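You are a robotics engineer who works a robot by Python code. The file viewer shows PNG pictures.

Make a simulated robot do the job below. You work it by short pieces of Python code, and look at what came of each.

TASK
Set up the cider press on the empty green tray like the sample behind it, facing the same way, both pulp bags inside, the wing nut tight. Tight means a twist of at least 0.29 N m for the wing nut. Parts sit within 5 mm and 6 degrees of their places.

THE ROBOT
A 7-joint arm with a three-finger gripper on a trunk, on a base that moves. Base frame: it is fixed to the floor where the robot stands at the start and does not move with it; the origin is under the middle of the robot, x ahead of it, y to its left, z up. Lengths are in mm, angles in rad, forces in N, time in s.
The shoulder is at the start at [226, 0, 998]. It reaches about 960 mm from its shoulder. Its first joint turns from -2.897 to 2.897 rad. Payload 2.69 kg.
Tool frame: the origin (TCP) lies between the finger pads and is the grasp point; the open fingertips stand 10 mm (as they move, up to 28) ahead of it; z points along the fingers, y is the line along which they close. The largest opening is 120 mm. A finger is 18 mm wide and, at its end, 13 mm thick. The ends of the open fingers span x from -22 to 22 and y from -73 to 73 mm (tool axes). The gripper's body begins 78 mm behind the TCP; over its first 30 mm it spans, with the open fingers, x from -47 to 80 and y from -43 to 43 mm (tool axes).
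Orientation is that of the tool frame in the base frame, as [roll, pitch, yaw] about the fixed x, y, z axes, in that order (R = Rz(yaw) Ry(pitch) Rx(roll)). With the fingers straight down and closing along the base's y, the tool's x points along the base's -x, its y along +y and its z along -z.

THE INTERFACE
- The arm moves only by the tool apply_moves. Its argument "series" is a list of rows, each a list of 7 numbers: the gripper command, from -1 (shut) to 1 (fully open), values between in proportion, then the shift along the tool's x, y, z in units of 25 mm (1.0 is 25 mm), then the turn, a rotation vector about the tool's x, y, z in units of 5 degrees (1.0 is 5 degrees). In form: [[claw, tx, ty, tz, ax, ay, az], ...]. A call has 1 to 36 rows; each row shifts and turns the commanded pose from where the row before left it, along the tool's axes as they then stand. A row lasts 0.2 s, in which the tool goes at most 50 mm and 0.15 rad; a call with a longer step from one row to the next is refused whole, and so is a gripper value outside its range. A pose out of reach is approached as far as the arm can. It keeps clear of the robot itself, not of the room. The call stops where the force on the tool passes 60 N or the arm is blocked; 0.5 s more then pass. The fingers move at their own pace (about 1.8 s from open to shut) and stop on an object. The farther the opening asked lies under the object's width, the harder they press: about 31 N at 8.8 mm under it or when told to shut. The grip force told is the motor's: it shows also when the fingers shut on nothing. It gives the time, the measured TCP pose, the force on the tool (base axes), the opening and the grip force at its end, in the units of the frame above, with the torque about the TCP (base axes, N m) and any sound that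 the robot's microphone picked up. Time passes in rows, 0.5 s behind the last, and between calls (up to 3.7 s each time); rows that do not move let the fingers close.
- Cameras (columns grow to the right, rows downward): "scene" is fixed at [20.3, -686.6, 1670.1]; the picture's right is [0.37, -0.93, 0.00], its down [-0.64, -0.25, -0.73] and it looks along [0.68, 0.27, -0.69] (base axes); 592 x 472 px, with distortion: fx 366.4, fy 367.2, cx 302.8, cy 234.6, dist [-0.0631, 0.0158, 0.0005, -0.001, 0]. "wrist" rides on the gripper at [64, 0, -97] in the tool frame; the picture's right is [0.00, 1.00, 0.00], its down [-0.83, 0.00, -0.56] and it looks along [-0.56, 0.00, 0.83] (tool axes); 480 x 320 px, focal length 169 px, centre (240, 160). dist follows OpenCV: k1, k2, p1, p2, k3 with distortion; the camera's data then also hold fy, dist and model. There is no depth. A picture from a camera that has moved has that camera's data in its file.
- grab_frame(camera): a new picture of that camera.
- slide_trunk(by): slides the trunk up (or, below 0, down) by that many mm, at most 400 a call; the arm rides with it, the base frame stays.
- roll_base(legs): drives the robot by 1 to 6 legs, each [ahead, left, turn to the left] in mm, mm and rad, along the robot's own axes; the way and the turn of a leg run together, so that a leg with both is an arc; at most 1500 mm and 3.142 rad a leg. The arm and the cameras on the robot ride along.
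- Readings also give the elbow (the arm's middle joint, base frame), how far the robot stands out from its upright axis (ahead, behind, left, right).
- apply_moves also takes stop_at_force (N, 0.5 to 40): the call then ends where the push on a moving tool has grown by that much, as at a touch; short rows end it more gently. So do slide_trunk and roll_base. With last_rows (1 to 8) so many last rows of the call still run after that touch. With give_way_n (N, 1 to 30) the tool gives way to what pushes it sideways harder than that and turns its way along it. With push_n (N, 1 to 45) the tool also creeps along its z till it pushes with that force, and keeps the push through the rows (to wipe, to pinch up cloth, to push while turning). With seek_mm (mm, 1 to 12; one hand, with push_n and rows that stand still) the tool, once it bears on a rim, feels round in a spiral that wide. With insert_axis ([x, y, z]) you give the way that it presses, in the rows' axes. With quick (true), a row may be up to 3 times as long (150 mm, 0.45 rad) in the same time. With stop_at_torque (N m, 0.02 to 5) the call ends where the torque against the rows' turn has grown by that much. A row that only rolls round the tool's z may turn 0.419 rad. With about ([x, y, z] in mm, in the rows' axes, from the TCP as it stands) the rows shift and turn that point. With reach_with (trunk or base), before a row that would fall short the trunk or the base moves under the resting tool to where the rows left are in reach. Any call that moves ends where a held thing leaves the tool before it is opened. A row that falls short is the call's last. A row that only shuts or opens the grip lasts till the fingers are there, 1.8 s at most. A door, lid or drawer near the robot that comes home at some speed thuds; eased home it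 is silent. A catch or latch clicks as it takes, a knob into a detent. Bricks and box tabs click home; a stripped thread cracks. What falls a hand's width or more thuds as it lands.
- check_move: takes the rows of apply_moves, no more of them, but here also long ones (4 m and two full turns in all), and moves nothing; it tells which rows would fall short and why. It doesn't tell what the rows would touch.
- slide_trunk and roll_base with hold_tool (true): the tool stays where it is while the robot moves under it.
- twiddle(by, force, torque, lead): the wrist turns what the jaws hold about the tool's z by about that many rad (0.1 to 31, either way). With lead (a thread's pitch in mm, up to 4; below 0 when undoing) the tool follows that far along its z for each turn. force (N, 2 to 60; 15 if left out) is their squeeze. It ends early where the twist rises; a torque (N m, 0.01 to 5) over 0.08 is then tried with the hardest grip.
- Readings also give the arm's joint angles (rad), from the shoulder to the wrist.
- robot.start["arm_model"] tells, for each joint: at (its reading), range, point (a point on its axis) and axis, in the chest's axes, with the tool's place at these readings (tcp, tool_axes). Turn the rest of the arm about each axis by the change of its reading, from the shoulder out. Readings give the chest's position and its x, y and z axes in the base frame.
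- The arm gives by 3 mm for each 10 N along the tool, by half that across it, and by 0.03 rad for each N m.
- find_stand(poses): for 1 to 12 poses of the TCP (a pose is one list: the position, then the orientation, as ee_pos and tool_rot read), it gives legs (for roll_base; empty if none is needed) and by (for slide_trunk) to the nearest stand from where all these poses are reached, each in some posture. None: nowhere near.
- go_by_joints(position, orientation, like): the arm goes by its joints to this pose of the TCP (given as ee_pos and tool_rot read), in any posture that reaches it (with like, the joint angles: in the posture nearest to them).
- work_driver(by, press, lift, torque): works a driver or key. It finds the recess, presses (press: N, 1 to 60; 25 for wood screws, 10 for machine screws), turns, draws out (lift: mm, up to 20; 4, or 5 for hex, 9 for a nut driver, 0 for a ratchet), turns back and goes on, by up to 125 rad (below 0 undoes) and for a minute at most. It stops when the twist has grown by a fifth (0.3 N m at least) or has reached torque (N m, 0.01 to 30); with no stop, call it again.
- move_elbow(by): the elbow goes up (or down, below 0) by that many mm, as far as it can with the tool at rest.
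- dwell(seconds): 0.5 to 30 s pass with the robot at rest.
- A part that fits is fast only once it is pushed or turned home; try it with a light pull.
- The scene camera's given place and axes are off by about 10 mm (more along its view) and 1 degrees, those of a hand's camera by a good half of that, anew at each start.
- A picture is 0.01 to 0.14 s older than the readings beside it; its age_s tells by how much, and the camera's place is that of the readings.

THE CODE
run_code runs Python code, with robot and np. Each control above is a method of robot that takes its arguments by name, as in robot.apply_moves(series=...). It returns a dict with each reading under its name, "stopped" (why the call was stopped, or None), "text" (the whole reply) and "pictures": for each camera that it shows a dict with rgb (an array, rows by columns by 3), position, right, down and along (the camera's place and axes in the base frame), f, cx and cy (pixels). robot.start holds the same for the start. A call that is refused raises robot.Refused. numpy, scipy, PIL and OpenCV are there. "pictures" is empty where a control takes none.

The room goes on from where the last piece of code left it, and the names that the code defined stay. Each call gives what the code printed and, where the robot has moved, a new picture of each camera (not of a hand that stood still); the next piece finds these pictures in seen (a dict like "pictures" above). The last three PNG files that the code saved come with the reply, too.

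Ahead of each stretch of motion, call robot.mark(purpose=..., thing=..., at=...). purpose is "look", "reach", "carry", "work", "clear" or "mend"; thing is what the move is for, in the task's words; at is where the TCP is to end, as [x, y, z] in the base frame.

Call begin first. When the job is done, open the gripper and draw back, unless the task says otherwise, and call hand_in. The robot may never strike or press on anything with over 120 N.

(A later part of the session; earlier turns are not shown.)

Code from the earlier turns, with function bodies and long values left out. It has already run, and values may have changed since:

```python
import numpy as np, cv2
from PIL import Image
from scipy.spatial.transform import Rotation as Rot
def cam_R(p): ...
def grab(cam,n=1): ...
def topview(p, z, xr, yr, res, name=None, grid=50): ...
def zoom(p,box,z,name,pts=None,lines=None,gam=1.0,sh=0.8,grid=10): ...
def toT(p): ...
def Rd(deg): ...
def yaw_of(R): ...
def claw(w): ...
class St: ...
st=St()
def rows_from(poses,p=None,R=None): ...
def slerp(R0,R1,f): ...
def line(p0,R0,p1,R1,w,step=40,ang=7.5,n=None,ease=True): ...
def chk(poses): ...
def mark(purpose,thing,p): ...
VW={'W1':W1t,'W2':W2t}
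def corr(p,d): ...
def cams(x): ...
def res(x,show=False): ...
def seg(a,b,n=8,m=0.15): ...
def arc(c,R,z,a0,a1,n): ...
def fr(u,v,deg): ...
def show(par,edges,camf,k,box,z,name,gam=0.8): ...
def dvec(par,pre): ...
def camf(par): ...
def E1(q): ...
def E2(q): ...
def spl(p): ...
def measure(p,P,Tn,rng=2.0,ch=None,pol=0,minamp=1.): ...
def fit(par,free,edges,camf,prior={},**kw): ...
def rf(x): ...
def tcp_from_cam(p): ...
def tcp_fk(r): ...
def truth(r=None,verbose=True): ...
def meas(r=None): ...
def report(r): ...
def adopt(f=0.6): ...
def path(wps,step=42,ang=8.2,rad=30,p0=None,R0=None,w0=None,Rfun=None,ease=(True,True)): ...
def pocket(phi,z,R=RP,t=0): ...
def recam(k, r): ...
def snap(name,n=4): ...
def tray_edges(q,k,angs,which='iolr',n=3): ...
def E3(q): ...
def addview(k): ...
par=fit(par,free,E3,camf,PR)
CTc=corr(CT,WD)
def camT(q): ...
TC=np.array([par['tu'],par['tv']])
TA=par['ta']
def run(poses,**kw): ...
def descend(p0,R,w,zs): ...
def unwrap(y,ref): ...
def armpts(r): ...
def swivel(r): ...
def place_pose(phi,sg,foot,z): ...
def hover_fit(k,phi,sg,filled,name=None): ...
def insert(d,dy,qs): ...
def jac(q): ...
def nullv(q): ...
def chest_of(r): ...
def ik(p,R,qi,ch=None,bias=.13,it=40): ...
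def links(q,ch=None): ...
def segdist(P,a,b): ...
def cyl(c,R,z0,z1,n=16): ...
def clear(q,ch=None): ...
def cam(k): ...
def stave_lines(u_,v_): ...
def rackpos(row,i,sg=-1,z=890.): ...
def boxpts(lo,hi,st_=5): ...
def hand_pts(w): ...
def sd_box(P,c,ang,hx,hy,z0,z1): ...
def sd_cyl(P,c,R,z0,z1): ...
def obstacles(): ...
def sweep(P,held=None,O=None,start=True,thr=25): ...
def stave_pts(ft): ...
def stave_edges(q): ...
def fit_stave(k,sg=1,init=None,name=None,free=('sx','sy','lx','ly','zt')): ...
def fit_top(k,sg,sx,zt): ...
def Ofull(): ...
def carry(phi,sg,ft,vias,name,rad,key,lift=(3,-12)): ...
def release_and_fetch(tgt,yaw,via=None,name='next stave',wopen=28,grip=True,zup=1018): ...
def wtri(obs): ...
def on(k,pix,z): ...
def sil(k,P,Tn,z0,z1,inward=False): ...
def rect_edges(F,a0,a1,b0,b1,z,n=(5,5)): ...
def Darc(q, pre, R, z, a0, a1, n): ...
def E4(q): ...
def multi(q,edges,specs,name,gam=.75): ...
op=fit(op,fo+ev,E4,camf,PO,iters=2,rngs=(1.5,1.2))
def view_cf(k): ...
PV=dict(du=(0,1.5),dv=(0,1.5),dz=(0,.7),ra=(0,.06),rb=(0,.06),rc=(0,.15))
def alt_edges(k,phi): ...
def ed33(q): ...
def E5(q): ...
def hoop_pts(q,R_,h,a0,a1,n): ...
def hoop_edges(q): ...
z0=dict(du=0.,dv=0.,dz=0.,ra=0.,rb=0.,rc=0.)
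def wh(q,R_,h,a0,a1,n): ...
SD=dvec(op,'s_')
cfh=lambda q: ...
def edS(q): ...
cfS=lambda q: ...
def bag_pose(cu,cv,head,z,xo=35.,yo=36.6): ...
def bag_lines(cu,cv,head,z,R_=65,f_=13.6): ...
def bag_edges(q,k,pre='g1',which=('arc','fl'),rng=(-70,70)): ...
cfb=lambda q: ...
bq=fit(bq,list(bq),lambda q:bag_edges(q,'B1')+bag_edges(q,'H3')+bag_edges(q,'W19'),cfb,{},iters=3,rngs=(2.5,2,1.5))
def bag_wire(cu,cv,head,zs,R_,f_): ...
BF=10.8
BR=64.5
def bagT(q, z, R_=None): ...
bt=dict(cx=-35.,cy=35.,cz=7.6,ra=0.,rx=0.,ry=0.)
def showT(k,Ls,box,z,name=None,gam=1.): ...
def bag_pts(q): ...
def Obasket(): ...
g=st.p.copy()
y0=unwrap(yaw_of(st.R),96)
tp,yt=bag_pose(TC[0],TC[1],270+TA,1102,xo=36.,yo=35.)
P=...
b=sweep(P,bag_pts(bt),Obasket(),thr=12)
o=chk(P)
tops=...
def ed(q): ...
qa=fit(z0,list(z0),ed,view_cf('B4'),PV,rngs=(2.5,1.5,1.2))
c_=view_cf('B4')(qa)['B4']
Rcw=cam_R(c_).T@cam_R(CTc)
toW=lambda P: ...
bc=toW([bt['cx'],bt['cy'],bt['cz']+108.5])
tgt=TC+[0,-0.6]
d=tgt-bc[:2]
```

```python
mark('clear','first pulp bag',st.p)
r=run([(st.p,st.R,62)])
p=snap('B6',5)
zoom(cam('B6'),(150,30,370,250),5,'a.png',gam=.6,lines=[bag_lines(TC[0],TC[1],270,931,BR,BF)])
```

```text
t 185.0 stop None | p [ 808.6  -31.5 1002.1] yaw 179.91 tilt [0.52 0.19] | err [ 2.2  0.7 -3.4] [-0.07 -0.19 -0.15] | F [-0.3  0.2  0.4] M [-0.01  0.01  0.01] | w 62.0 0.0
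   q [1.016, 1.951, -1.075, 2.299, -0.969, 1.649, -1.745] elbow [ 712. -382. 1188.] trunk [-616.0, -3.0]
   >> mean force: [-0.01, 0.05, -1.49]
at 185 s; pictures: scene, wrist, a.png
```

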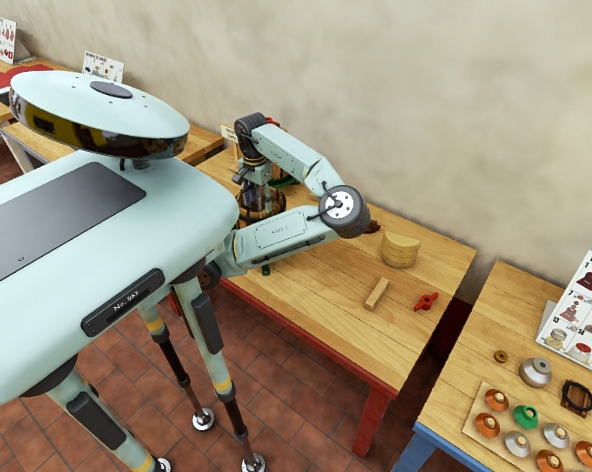

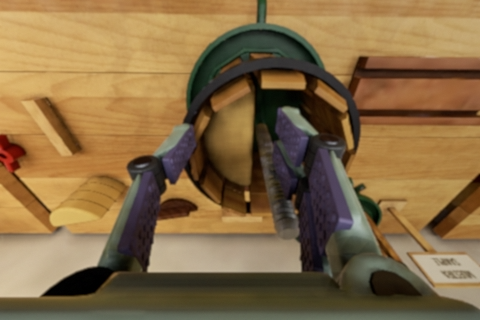

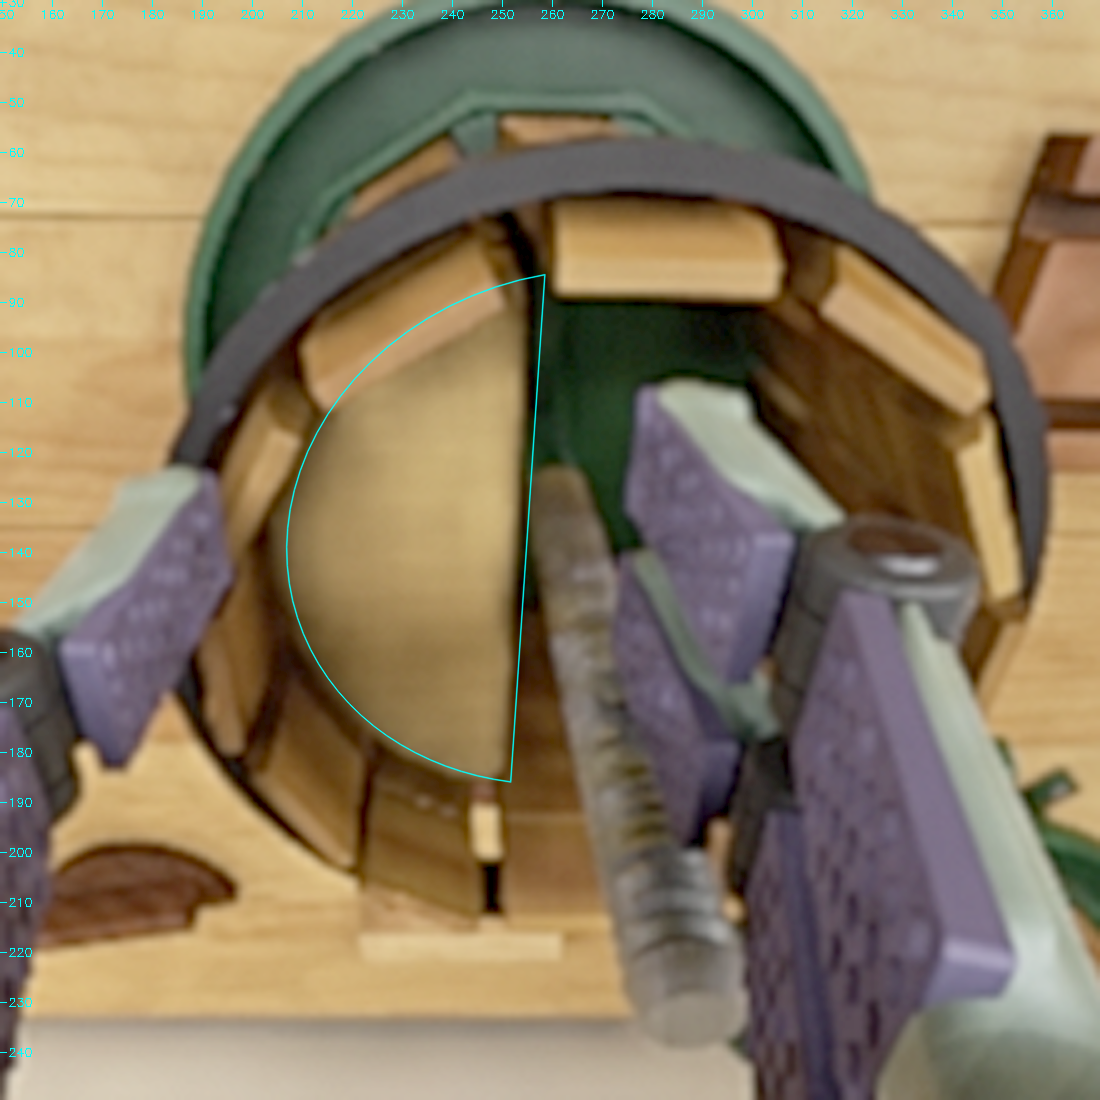

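```python
gp,yw=bag_pose(op['g2u']+1,op['g2v'],op['g2a'],908,yo=35.)
adopt(.6);st.R=Rd(yaw_of(st.R))@np.eye(3) if False else st.R
g=st.p.copy()
P=path([(g,yt,62),(g+[-6,-6,42],yt,62),([835,-150,1035],yt-18,70),(gp+[-15,15,45],yw+4,72),(gp,yw,72)],rad=[16,50,30])
print(len(P),gp,yw);b=sweep(P,None,Obasket(),thr=12);o=chk(P)
qq,e=ik(gp-[0,0,46],Rd(yw),st.last['joint angles'],bias=.05);print(qq,clear(qq))
if min(v[0] for v in b.values())>0 and 'every row' in o['text']:
    mark('reach','second pulp bag',gp-[0,0,46]);r=run(P);st.yaw=yw
    p=snap('B7',5)
    b2=dict(g2u=op['g2u']+1,g2v=op['g2v'],g2a=op['g2a'],gR=bq['gR'],g0=bq['g0'],gz=bq['gz'])
    b2=fit(b2,['g2u','g2v','g2a'],lambda q:bag_edges(q,'B7','g2'),lambda q:{'B7':cam('B7')},{},iters=4,rngs=(4,3,2,1.5))
    zoom(cam('B7'),(150,50,330,230),5,'a.png',lines=[bag_lines(b2['g2u'],b2['g2v'],b2['g2a'],b2['gz'],b2['gR'],b2['g0'])])
    VW['S5']=toT(grab('scene',6));zoom(corr(VW['S5'],SD),(225,170,305,275),9,'b.png',lines=[arc(TC,85.1,943.5,150,330,60)[0],arc(TC,85.1,960.3,0,360,90)[0]],gam=.7,sh=.3)
```

```text
14 [1068.514 -374.03   908.   ] 103.09193728864577
clearance {'spindle': (4.1, 2), 's240': (8.9, 1)}
every row is in reach
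[ 1.097  1.677 -1.541  1.324 -1.475  1.625 -1.579] (array([ 710., -418., 1074.]), {'spindle': 274, 'basket': 205, 'sample': 488, 'rack': 373})
t 188.4 stop None | p [1069.  -373.8  907. ] yaw 103.23 tilt [-0.39  0.04] | err [ 0.5  0.2 -1. ] [0.04 0.39 0.14] | F [0.  1.  0.2] M [-0.04 -0.05 -0.03] | w 71.4 0.1
   q [1.082, 1.763, -1.545, 1.286, -1.391, 1.656, -1.599] elbow [ 715. -411. 1109.] trunk [-616.0, -3.0]
g2u=1108.26(0.10)  g2v=-398.68(0.19)  g2a=194.20(0.38)
edges 5 off: ['B7/g2arc35:-1.14', 'B7/g2fl:-0.31']
at 188 s; pictures: scene, wrist, a.png, b.png
```

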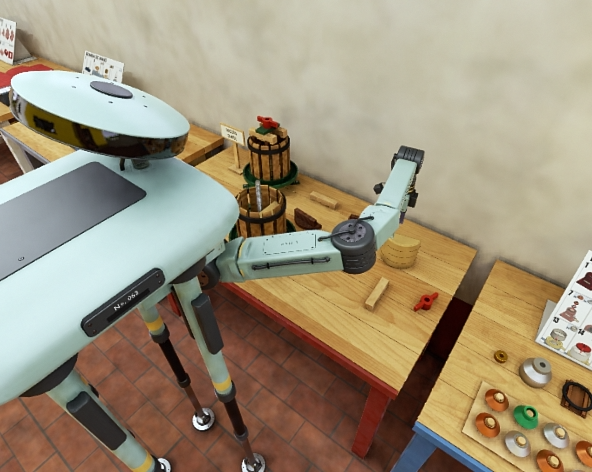

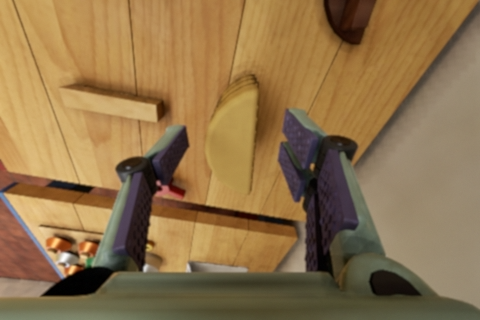

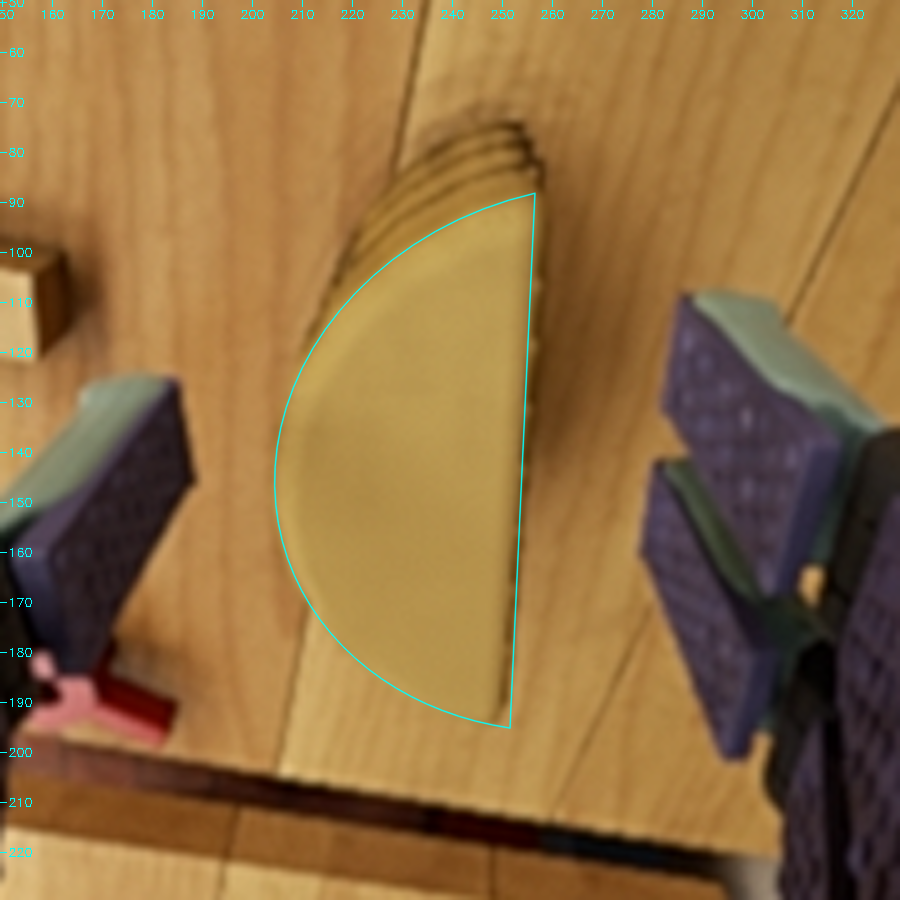

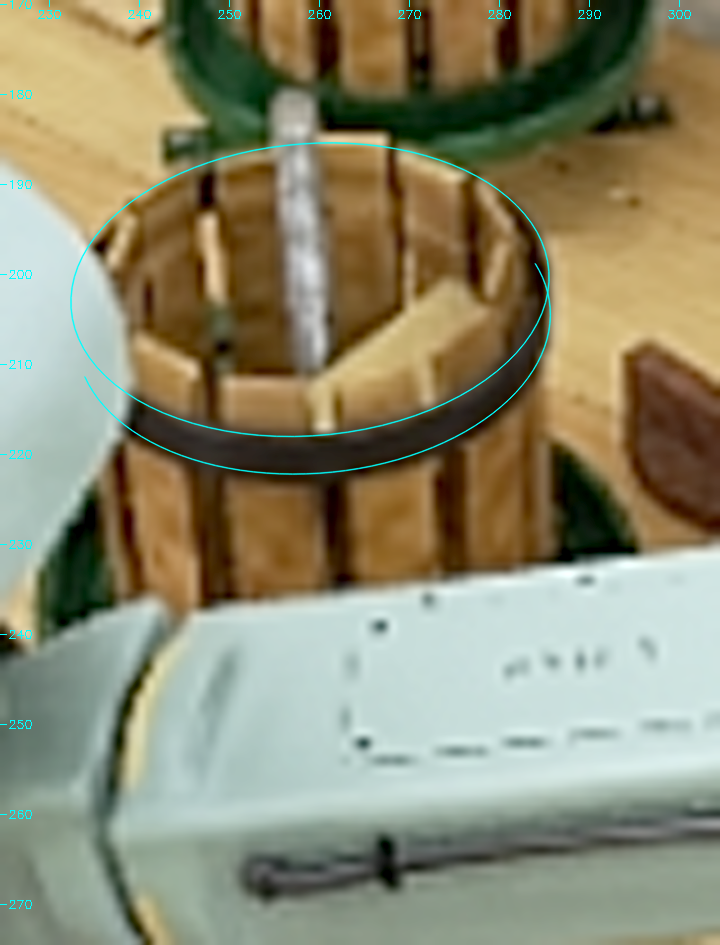

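```python
gp,yw=bag_pose(b2['g2u'],b2['g2v'],b2['g2a'],862.5,yo=35.)
adopt(.7);R=Rd(yw)
r=run([(np.r_[gp[:2],z],R,66) for z in (895,876,866,862.5)]+[(gp,R,0.)])
p=snap('B8',3)
Image.fromarray(np.hstack([showT(k,[bagT(bt,z) for z in (0,54,108)],(180,60,300,240),5) for k in ('B3','B8')])).save('b.png')
adopt(.5);g=st.p.copy();y0=unwrap(yaw_of(st.R),104)
tp,yt=bag_pose(TC[0],TC[1],90+TA,1102,xo=36.,yo=35.)
P=path([(g,y0,0),(g+[-4,6,70],y0,0),([1020,-230,1100],y0-18,0),([985,10,1114],48,0),([925,90,1114],8,0),(tp+[2,26,8],yt,0),(tp+[0,3,0],yt,0)],step=36,ang=7,rad=[40,70,60,30,12])
print(len(P));b=sweep(P,bag_pts(bt),Obasket(),thr=14);o=chk(P)
```

```text
t 190.5 stop None | p [1065.1 -373.6  861.6] yaw 103.97 tilt [ 0.19 -0.17] | err [-0.7 -0.3 -0.9] [-0.17 -0.19 -0.23] | F [0.5 0.9 0.5] M [-0.    0.04  0.  ] | w 47.8 31.0
   q [1.11, 1.707, -1.585, 1.349, -1.438, 1.585, -1.587] elbow [ 707. -420. 1086.] trunk [-616.0, -3.0]
23
clearance {'spindle': (5.5, 23), 's0': (13.3, 23), 's30': (12.4, 23), 's180': (13.3, 23), 's150': (12.4, 23), 's120': (12.2, 23), 's90': (12.1, 23), 's60': (12.2, 23)}
every row is in reach
at 191 s; pictures: scene, wrist, b.png
```

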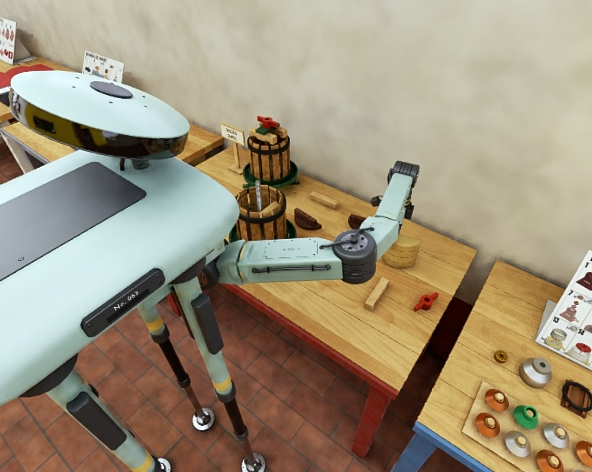

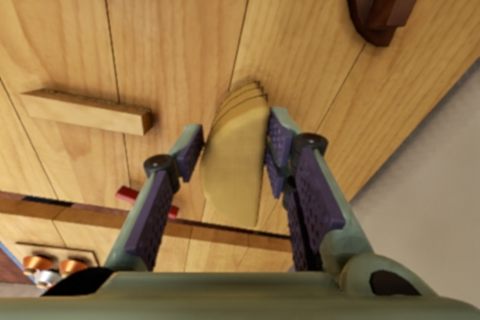

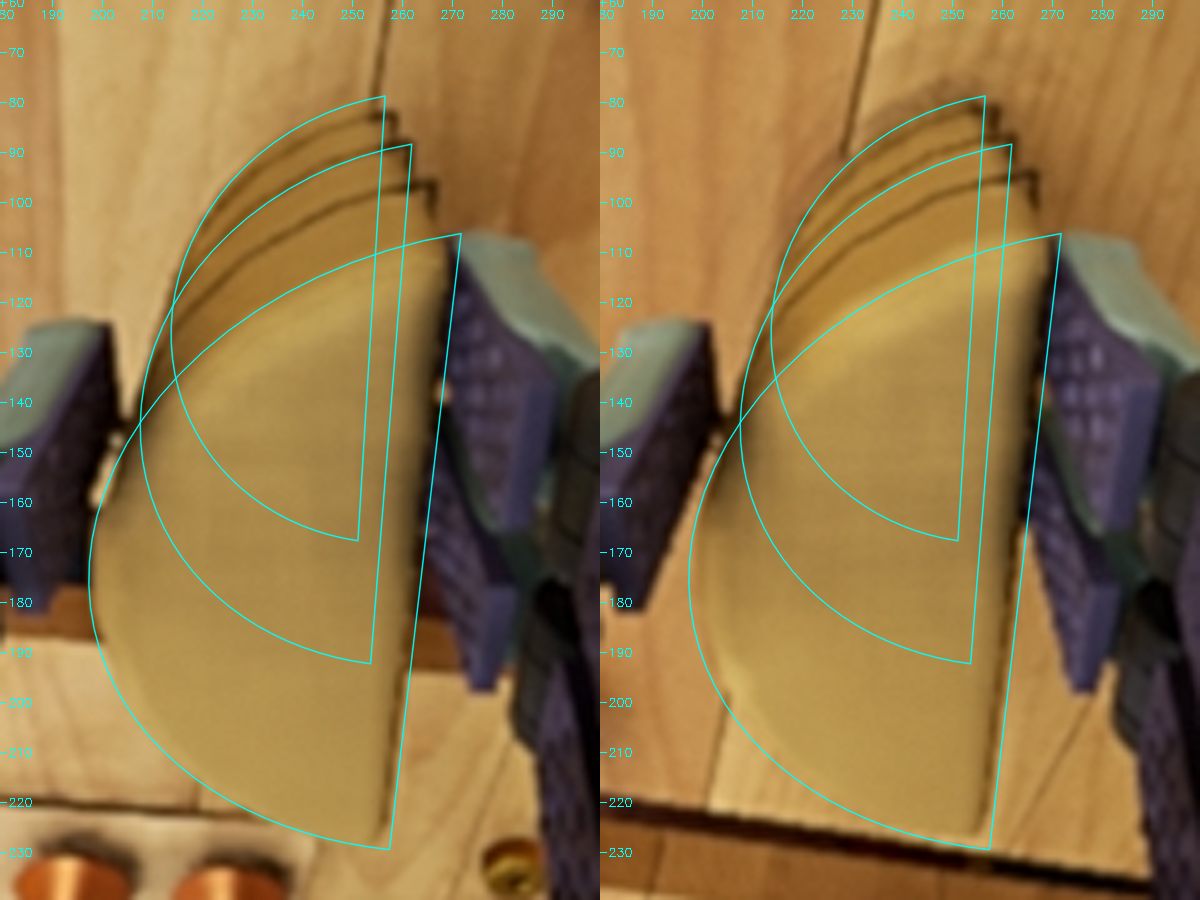

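```python
bt.update(cx=-34.6,cz=8.2)
tp,yt=bag_pose(TC[0],TC[1],90+TA,1103,xo=34.8,yo=35.)
P=path([(g,y0,0),(g+[-4,6,70],y0,0),([1020,-230,1100],y0-18,0),([985,10,1114],48,0),([925,90,1114],8,0),(tp+[2,26,8],yt,0),(tp+[0,3,0],yt,0)],step=36,ang=7,rad=[40,70,60,30,12])
mark('carry','second pulp bag',[tp[0],tp[1],1003])
r=run(P);st.yaw=yt;p=snap('B9',6)
def ed(q): return [('B9','rim',arc(TC,par['rimR'],par['rimz'],a0,a0+35,8),dict(ch=[1,0,0])) for a0 in (-45,0,45)]
qa=fit(z0,list(z0),ed,view_cf('B9'),PV,rngs=(2.5,1.5,1.2));c_=view_cf('B9')(qa)['B9']
Rcw=cam_R(c_).T@cam_R(CTc);toW=lambda P:c_['position']+(np.array(P)-CTc['position'])@Rcw.T
bc=toW([bt['cx'],bt['cy'],bt['cz']+108.5]);print('bag bottom centre',bc,'tray',TC)
zoom(c_,(170,20,370,240),5,'a.png',lines=tops+[toW(bagT(bt,z)) for z in (0,108)]+[P_ for (_,_,(P_,_),_) in ed(qa)],gam=.8)
```

```text
t 195.6 stop None | p [ 876.6   40.4 1103.1] yaw 0.18 tilt [0.31 0.05] | err [-1.9  0.9  0.1] [ 0.05 -0.31  0.25] | F [-0.8 -0.1 -6.4] M [-0.01 -0.18  0.03] | w 47.8 30.9
   q [0.67, 2.039, -1.072, 1.848, -0.963, 1.859, 1.377] elbow [ 783. -288. 1217.] trunk [-616.0, -3.0]
du=0.27(0.36)  dv=0.77(0.39)  dz=-0.09(0.66)  ra=0.01(0.06)  rb=-0.00(0.06)  rc=-0.00(0.15)
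edges 3 off: []
bag bottom centre [843.007   6.217 986.078] tray [843.662   1.572]
at 196 s; pictures: scene, wrist, a.png
```

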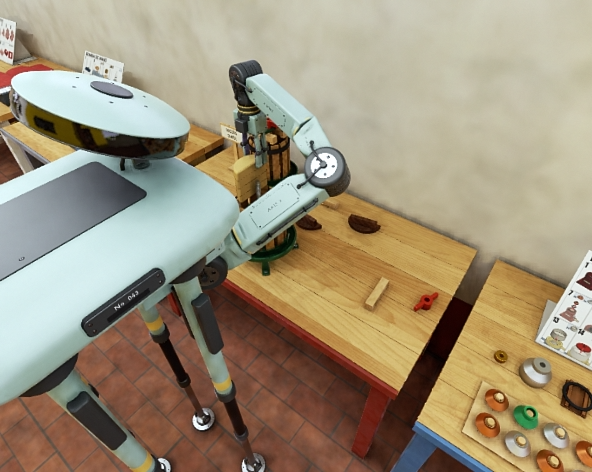

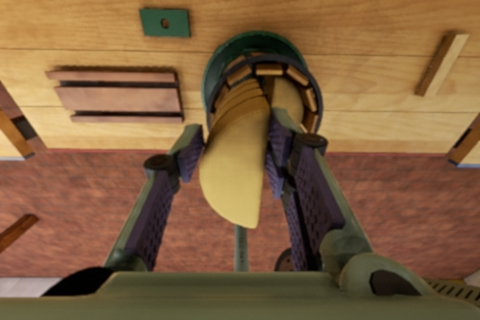

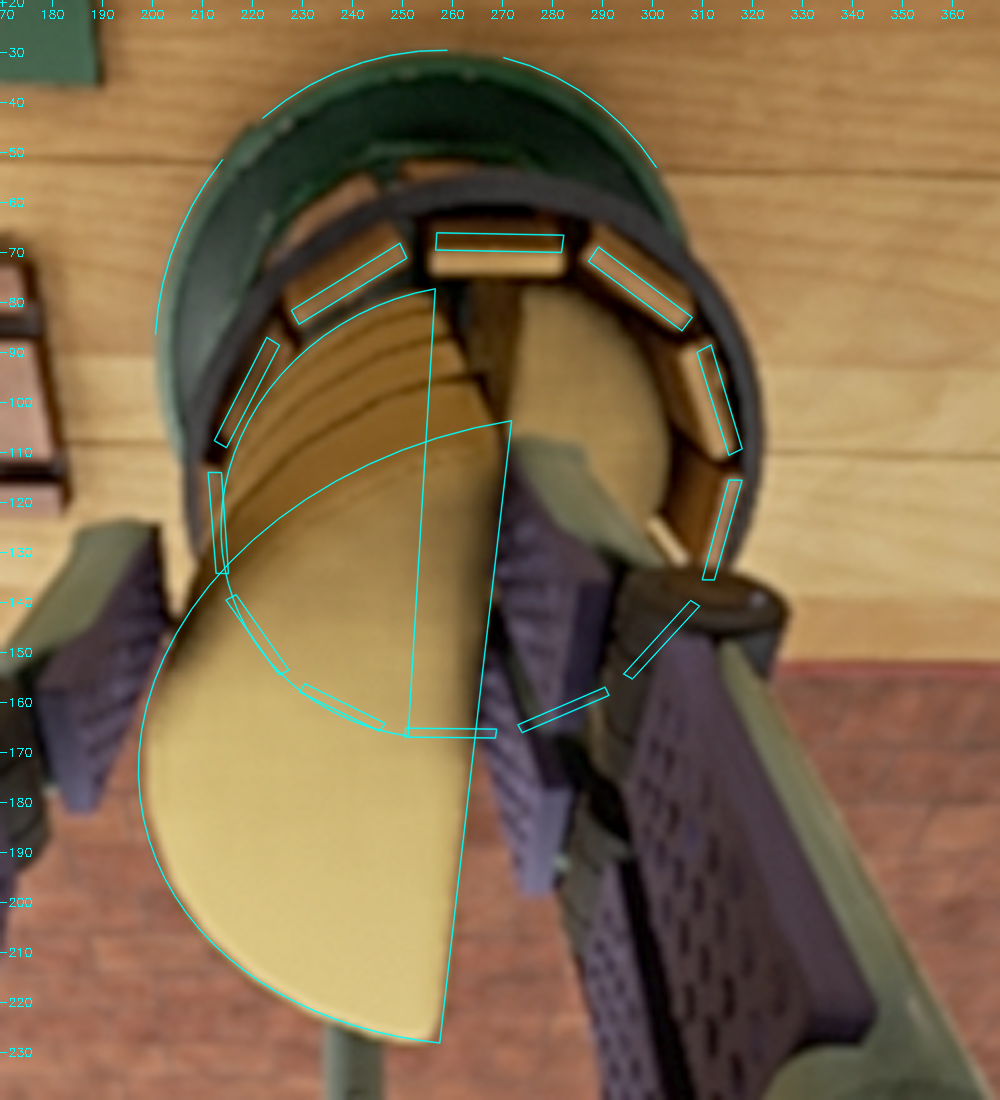

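```python
tgt=TC+[-1.0,0.4];d=tgt-bc[:2];print(d)
Rn=slerp(st.R,Rot.from_matrix(Rd(yt)@st.mR.T).as_matrix()@st.R,.6)
sh_=(Rn-st.R)@np.array([bt['cx'],bt['cy'],116.]);p0=st.p+[d[0]-sh_[0],d[1]-sh_[1],0];dz=st.p[2]-st.mp[2]
r=run(descend(p0,Rn,0,np.r_[1099,1094,np.arange(1089,1007,-5.),1005.5]+dz),stop_at_force=4)
p=snap('B10',4);zoom(cam('B10'),(130,0,400,260),4,'a.png',gam=.8)
```

```text
[-0.345 -4.246]
t 196.9 stop stopped in row 4: the force on the tool changed by as much as was asked; the commanded pose now lies on the row's line, as far along as the tool got | p [ 877.2   35.8 1095.1] yaw 359.76 tilt [-0.04  0.13] | err [-1.4  0.5 89.7] [ 0.15 -0.14 -0.02] | F [-0.5  0.4 -5.9] M [-0.   -0.15 -0.04] | w 47.8 30.1
   q [0.684, 2.026, -1.08, 1.866, -0.969, 1.848, 1.379] elbow [ 782. -293. 1214.] trunk [-616.0, -2.0]
   >> stopped in row 4: the force on the tool changed by as much as was asked; the commanded pose now lies on the row's line, as far along as the tool got
at 197 s; pictures: scene, wrist, a.png
```

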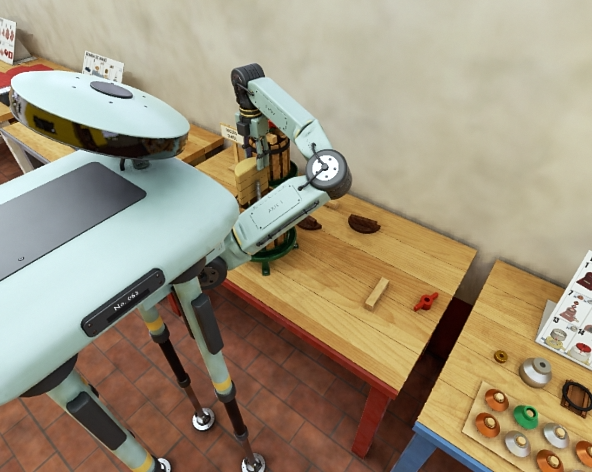

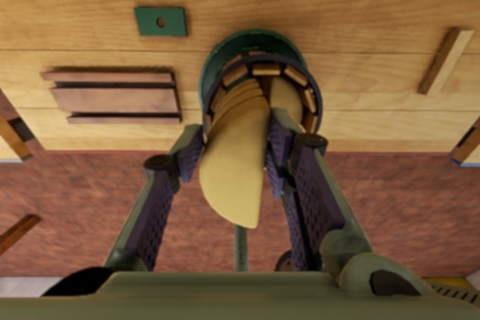

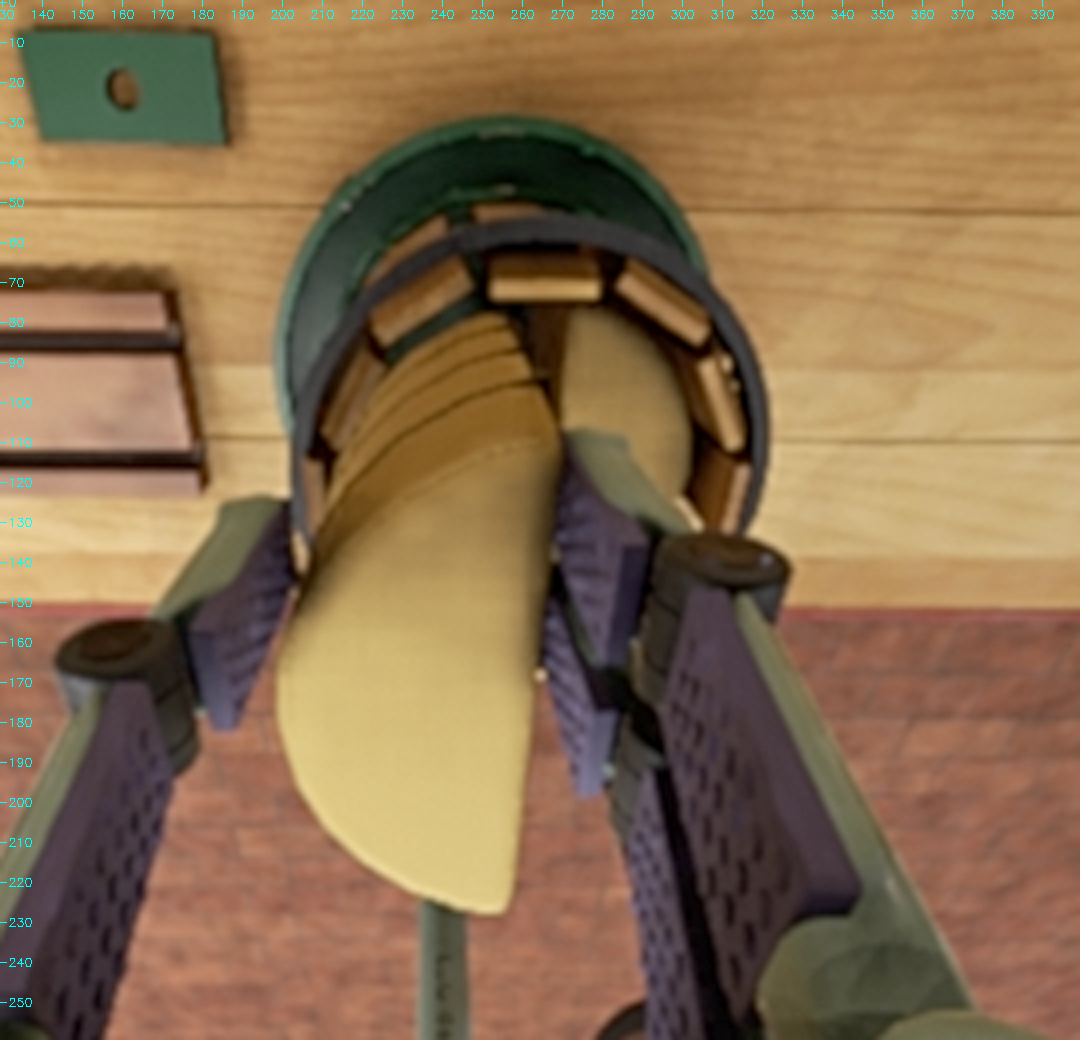

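```python
def top_edges(q,k,angs):
    E=[]
    for an in angs:
        F=fr(TC[0],TC[1],an+TA);r_=69.6+q['r%d'%an];t_=q['t%d'%an]
        E+=[(k,'%di'%an,seg(F(r_,t_-15,974.5),F(r_,t_+15,974.5),5,.2),dict(ch=[1,0,0]))]
    return E
def top_poly(q,an):
    F=fr(TC[0],TC[1],an+TA);r_=69.6+q['r%d'%an];t_=q['t%d'%an]
    return np.array([F(r_,t_-15,974.5),F(r_,t_+15,974.5),F(r_+3.6,t_+15,974.5),F(r_+3.6,t_-15,974.5),F(r_,t_-15,974.5)])
tq={a+str(an):0. for a in 'rt' for an in range(0,360,30)}
def viewfix(k,arcs,sp=False):
    def ed(q): return [(k,'rim',arc(TC,par['rimR'],par['rimz'],a0,a0+35,8),dict(ch=[1,0,0])) for a0 in arcs]+([(k,'sp',arc(TC,par['sR'],par['sz'],0,340,14),dict(ch=[0,0,1]))] if sp else [])
    qa=fit(z0,list(z0),ed,view_cf(k),PV,rngs=(2.5,1.5,1.2));return view_cf(k)(qa)[k]
cB6=viewfix('B6',(135,187,225));cB10=viewfix('B10',(-45,0,45))
i1=zoom(cB6,(170,45,370,225),5,'a.png',lines=[top_poly(tq,an) for an in range(0,360,30)]+[arc(TC,85.1,960.3,0,360,90)[0]],gam=.7)
Rcw=cam_R(cB10).T@cam_R(CTc);toW=lambda P:cB10['position']+(np.array(P)-CTc['position'])@Rcw.T
print(toW([bt['cx'],bt['cy'],bt['cz']+108.5]))
zoom(cB10,(195,45,330,180),7,'b.png',lines=[top_poly(tq,an) for an in range(0,360,30)]+[toW(bagT(bt,108.5))],gam=.7)
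VW['S6']=toT(grab('scene',6));zoom(corr(VW['S6'],SD),(225,145,295,225),13,'c.png',lines=[top_poly(tq,an) for an in range(0,360,30)]+[toW(bagT(bt,108.5))],gam=.8,sh=.3)
```

```text
du=-0.86(0.27)  dv=-1.64(0.29)  dz=-0.42(0.69)  ra=-0.01(0.06)  rb=0.00(0.06)  rc=-0.00(0.15)
edges 3 off: []
du=-0.29(0.35)  dv=0.73(0.39)  dz=-0.15(0.68)  ra=0.01(0.06)  rb=0.00(0.06)  rc=-0.01(0.15)
edges 3 off: []
[842.119   1.892 978.189]
at 197 s; pictures: a.png, b.png, c.png
```

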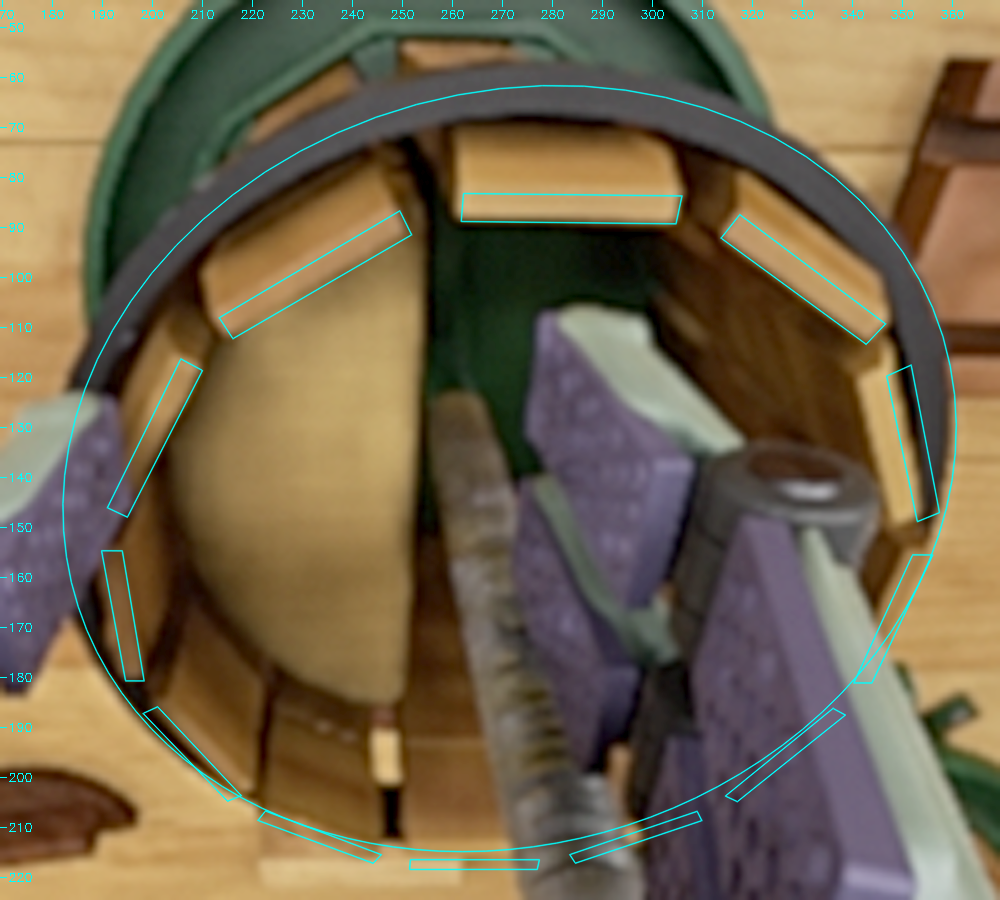

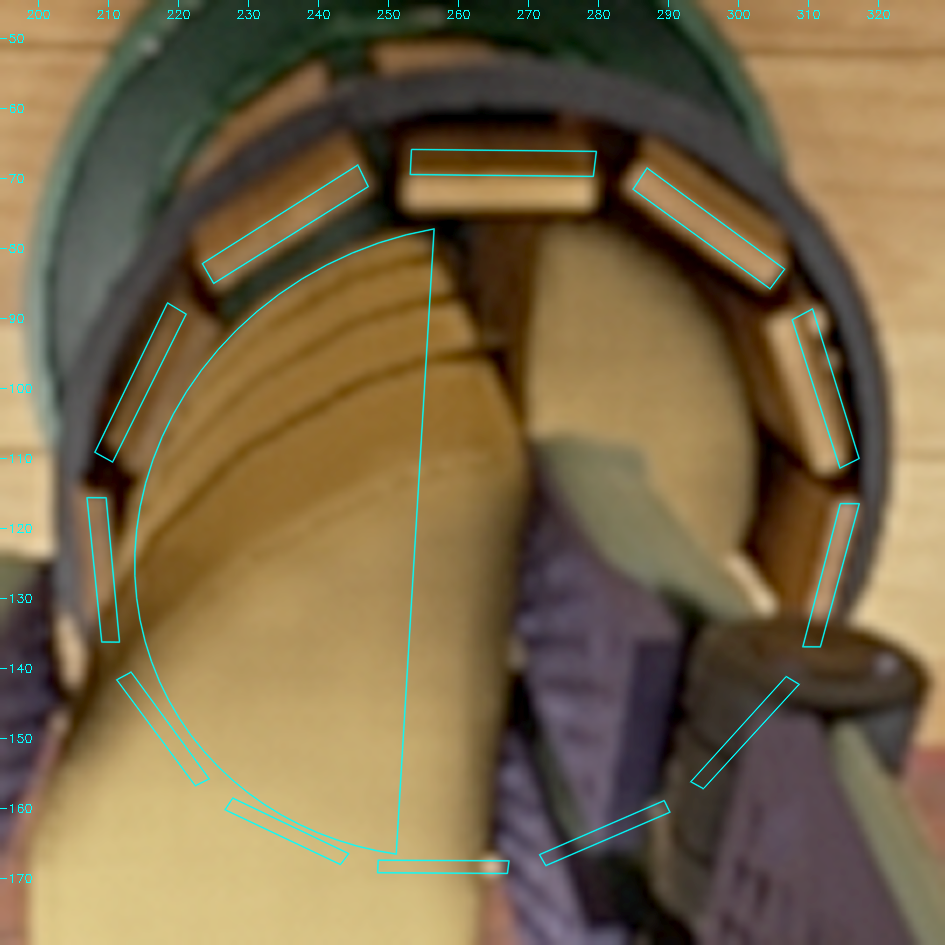

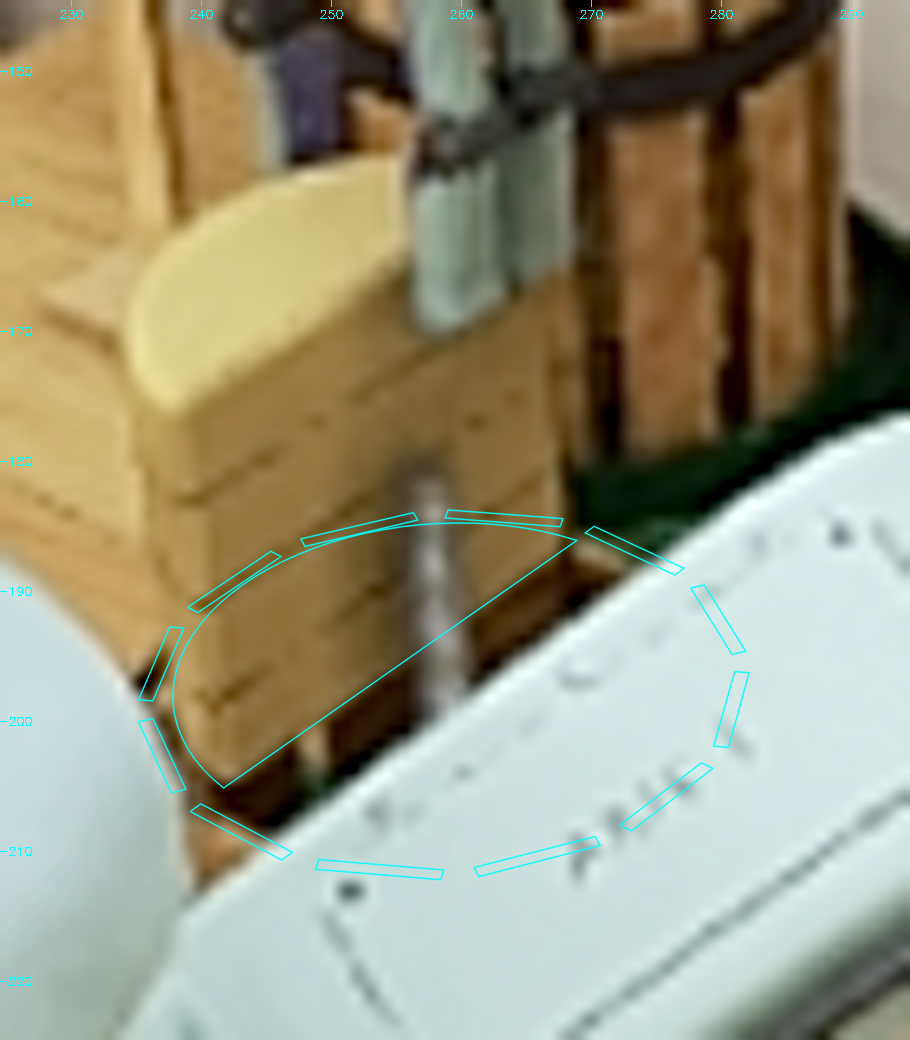

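```python
mark('mend','second pulp bag',[877.6,33.6,1004])
p0=st.p+[0.4,-2.2,0]
r=run(descend(p0,st.R,0,[st.p[2]-.5,1092,1089,1086,1083,1080,1076,1072]),stop_at_force=7)
p=snap('B11',4);zoom(cam('B11'),(195,45,330,180),7,'a.png',lines=[top_poly(tq,an) for an in range(0,360,30)],gam=.7)
```

```text
t 198.3 stop stopped in row 5: the force on the tool changed by as much as was asked; the commanded pose now lies on the row's line, as far along as the tool got | p [ 878.5   33.2 1094.4] yaw 359.72 tilt [-0.11  0.06] | err [ 0.8 -0.3 22.4] [ 0.09 -0.08 -0.06] | F [-1.1 -0.2 -5.7] M [ 0.08 -0.21  0.01] | w 47.8 29.9
   q [0.689, 2.025, -1.082, 1.866, -0.969, 1.85, 1.374] elbow [ 780. -294. 1212.] trunk [-616.0, -3.0]
   >> stopped in row 5: the force on the tool changed by as much as was asked; the commanded pose now lies on the row's line, as far along as the tool got
at 198 s; pictures: scene, wrist, a.png
```

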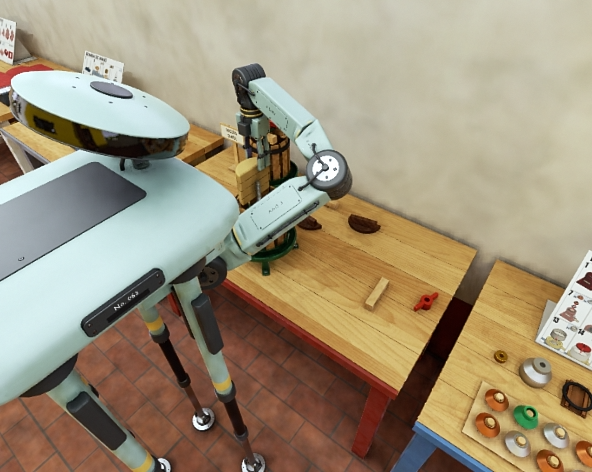

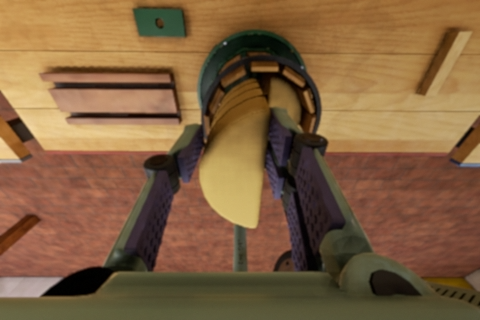

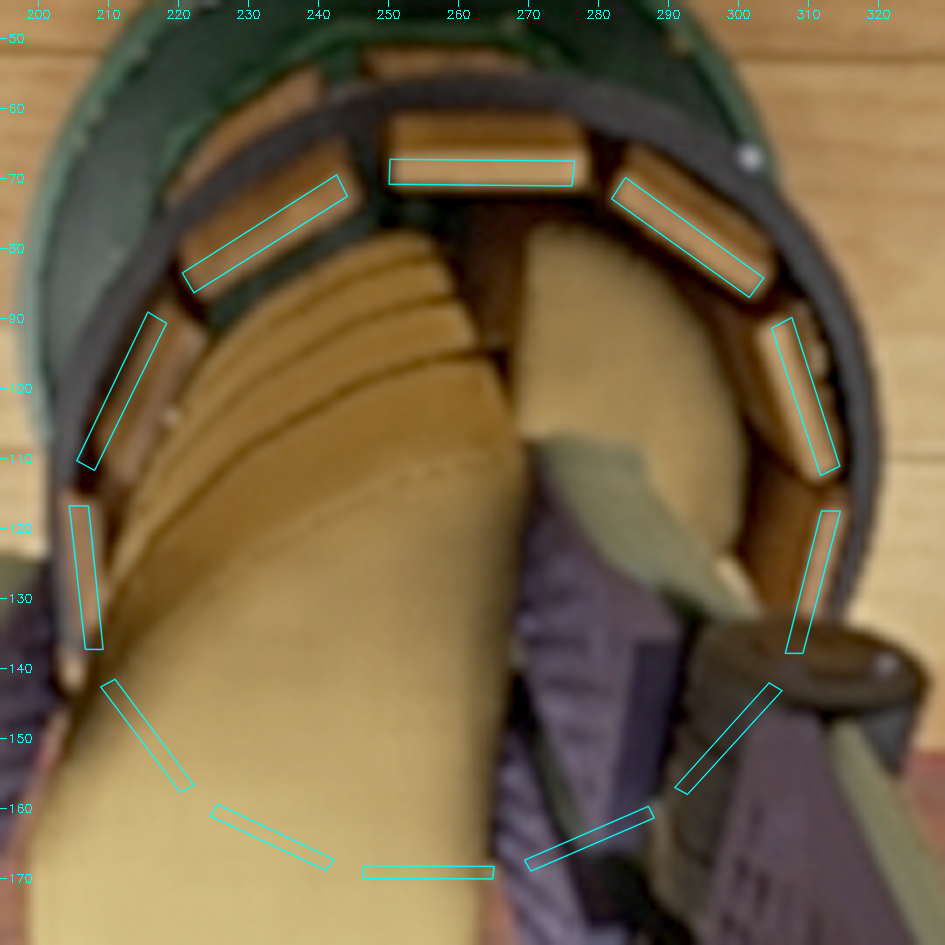

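```python
p=snap('B11',12)
cB11=viewfix('B11',(-45,0,45))
Rcw=cam_R(cB11).T@cam_R(CTc);toW=lambda P:cB11['position']+(np.array(P)-CTc['position'])@Rcw.T
print('bag',toW([bt['cx'],bt['cy'],bt['cz']+108.5]))
for k,c_ in (('B9',c_ if False else viewfix('B9',(-45,0,45))),('B10',cB10),('B11',cB11)):
    qh=dict(u=TC[0],v=TC[1],z=960.3,rx=0.,ry=0.)
    qh=fit(qh,['u','v'],lambda q:[(k,'o%d'%a0,wh(q,85.1,0,a0,a0+25,6),dict(ch=[1,0,0])) for a0 in (270,300)]+[(k,'o%d'%a0,wh(q,85.1,0,a0,a0+25,6),dict(ch=[0,0,1],minamp=.3)) for a0 in (335,5,35)],lambda q:{k:dict(c_)},{},rngs=(3,2,1.5))
t2=dict(tq);t2['r60']=-6.
ims=[topview(cc,974.5,(TC[0]-20,TC[0]+95),(TC[1]-20,TC[1]+95),0.2,None,0) for cc in (viewfix('B9',(-45,0,45)),cB10,cB11)]
for im in ims:
    for an in (0,30,60,90):
        P_=top_poly(tq,an);pts=np.stack([(TC[1]+95-P_[:,1])/.2,(TC[0]+95-P_[:,0])/.2],1);cv2.polylines(im,[pts.round().astype(np.int32)],False,(0,255,255),1)
Image.fromarray((255*(np.hstack(ims)/255.)**.6).astype(np.uint8)).save('a.png')
```

```text
du=0.18(0.35)  dv=1.23(0.39)  dz=-0.14(0.67)  ra=0.01(0.06)  rb=-0.00(0.06)  rc=-0.00(0.15)
edges 3 off: []
bag [843.685  -0.235 977.633]
du=0.27(0.36)  dv=0.77(0.39)  dz=-0.09(0.66)  ra=0.01(0.06)  rb=-0.00(0.06)  rc=-0.00(0.15)
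edges 3 off: []
u=844.18(0.12)  v=0.18(0.13)
edges 5 off: []
u=843.86(0.12)  v=-0.09(0.13)
edges 5 off: []
u=844.36(0.13)  v=-0.25(0.14)
edges 5 off: ['B11/o270:-0.36']
du=0.27(0.36)  dv=0.77(0.39)  dz=-0.09(0.66)  ra=0.01(0.06)  rb=-0.00(0.06)  rc=-0.00(0.15)
edges 3 off: []
at 198 s; pictures: a.png
```

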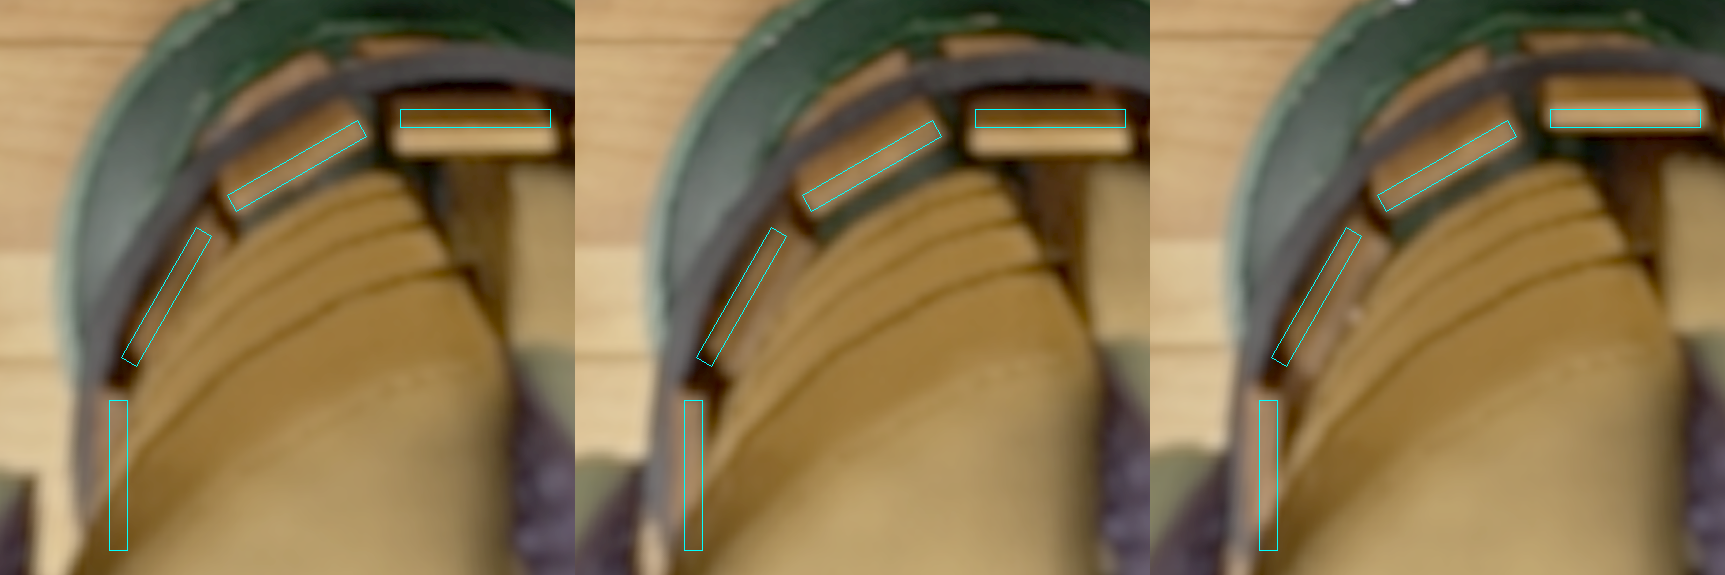

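```python
p0=st.p+[-3.4,0.1,0]
r=run([(p0+[1.4,0,.3],st.R,0),(p0,st.R,0)]+descend(p0,st.R,0,[1092,1089,1086,1083,1080,1076]),stop_at_force=6)
p=snap('B12',6);cB=viewfix('B12',(-45,0,45));zoom(cB,(195,45,330,180),7,'a.png',lines=[top_poly(tq,an) for an in range(0,360,30)],gam=.7)
```

```text
t 200.6 stop None | p [ 874.1   33.5 1076.5] yaw 359.71 tilt [-0.11  0.1 ] | err [-1.   0.2  0.5] [ 0.13 -0.08 -0.07] | F [-0.2 -0.1 -5.6] M [ 0.01 -0.19 -0.02] | w 47.8 30.3
   q [0.702, 2.005, -1.098, 1.915, -0.983, 1.819, 1.389] elbow [ 780. -300. 1204.] trunk [-616.0, -3.0]
du=0.84(0.34)  dv=0.93(0.36)  dz=-0.05(0.65)  ra=0.01(0.06)  rb=-0.01(0.06)  rc=-0.00(0.15)
edges 3 off: []
at 201 s; pictures: scene, wrist, a.png
```

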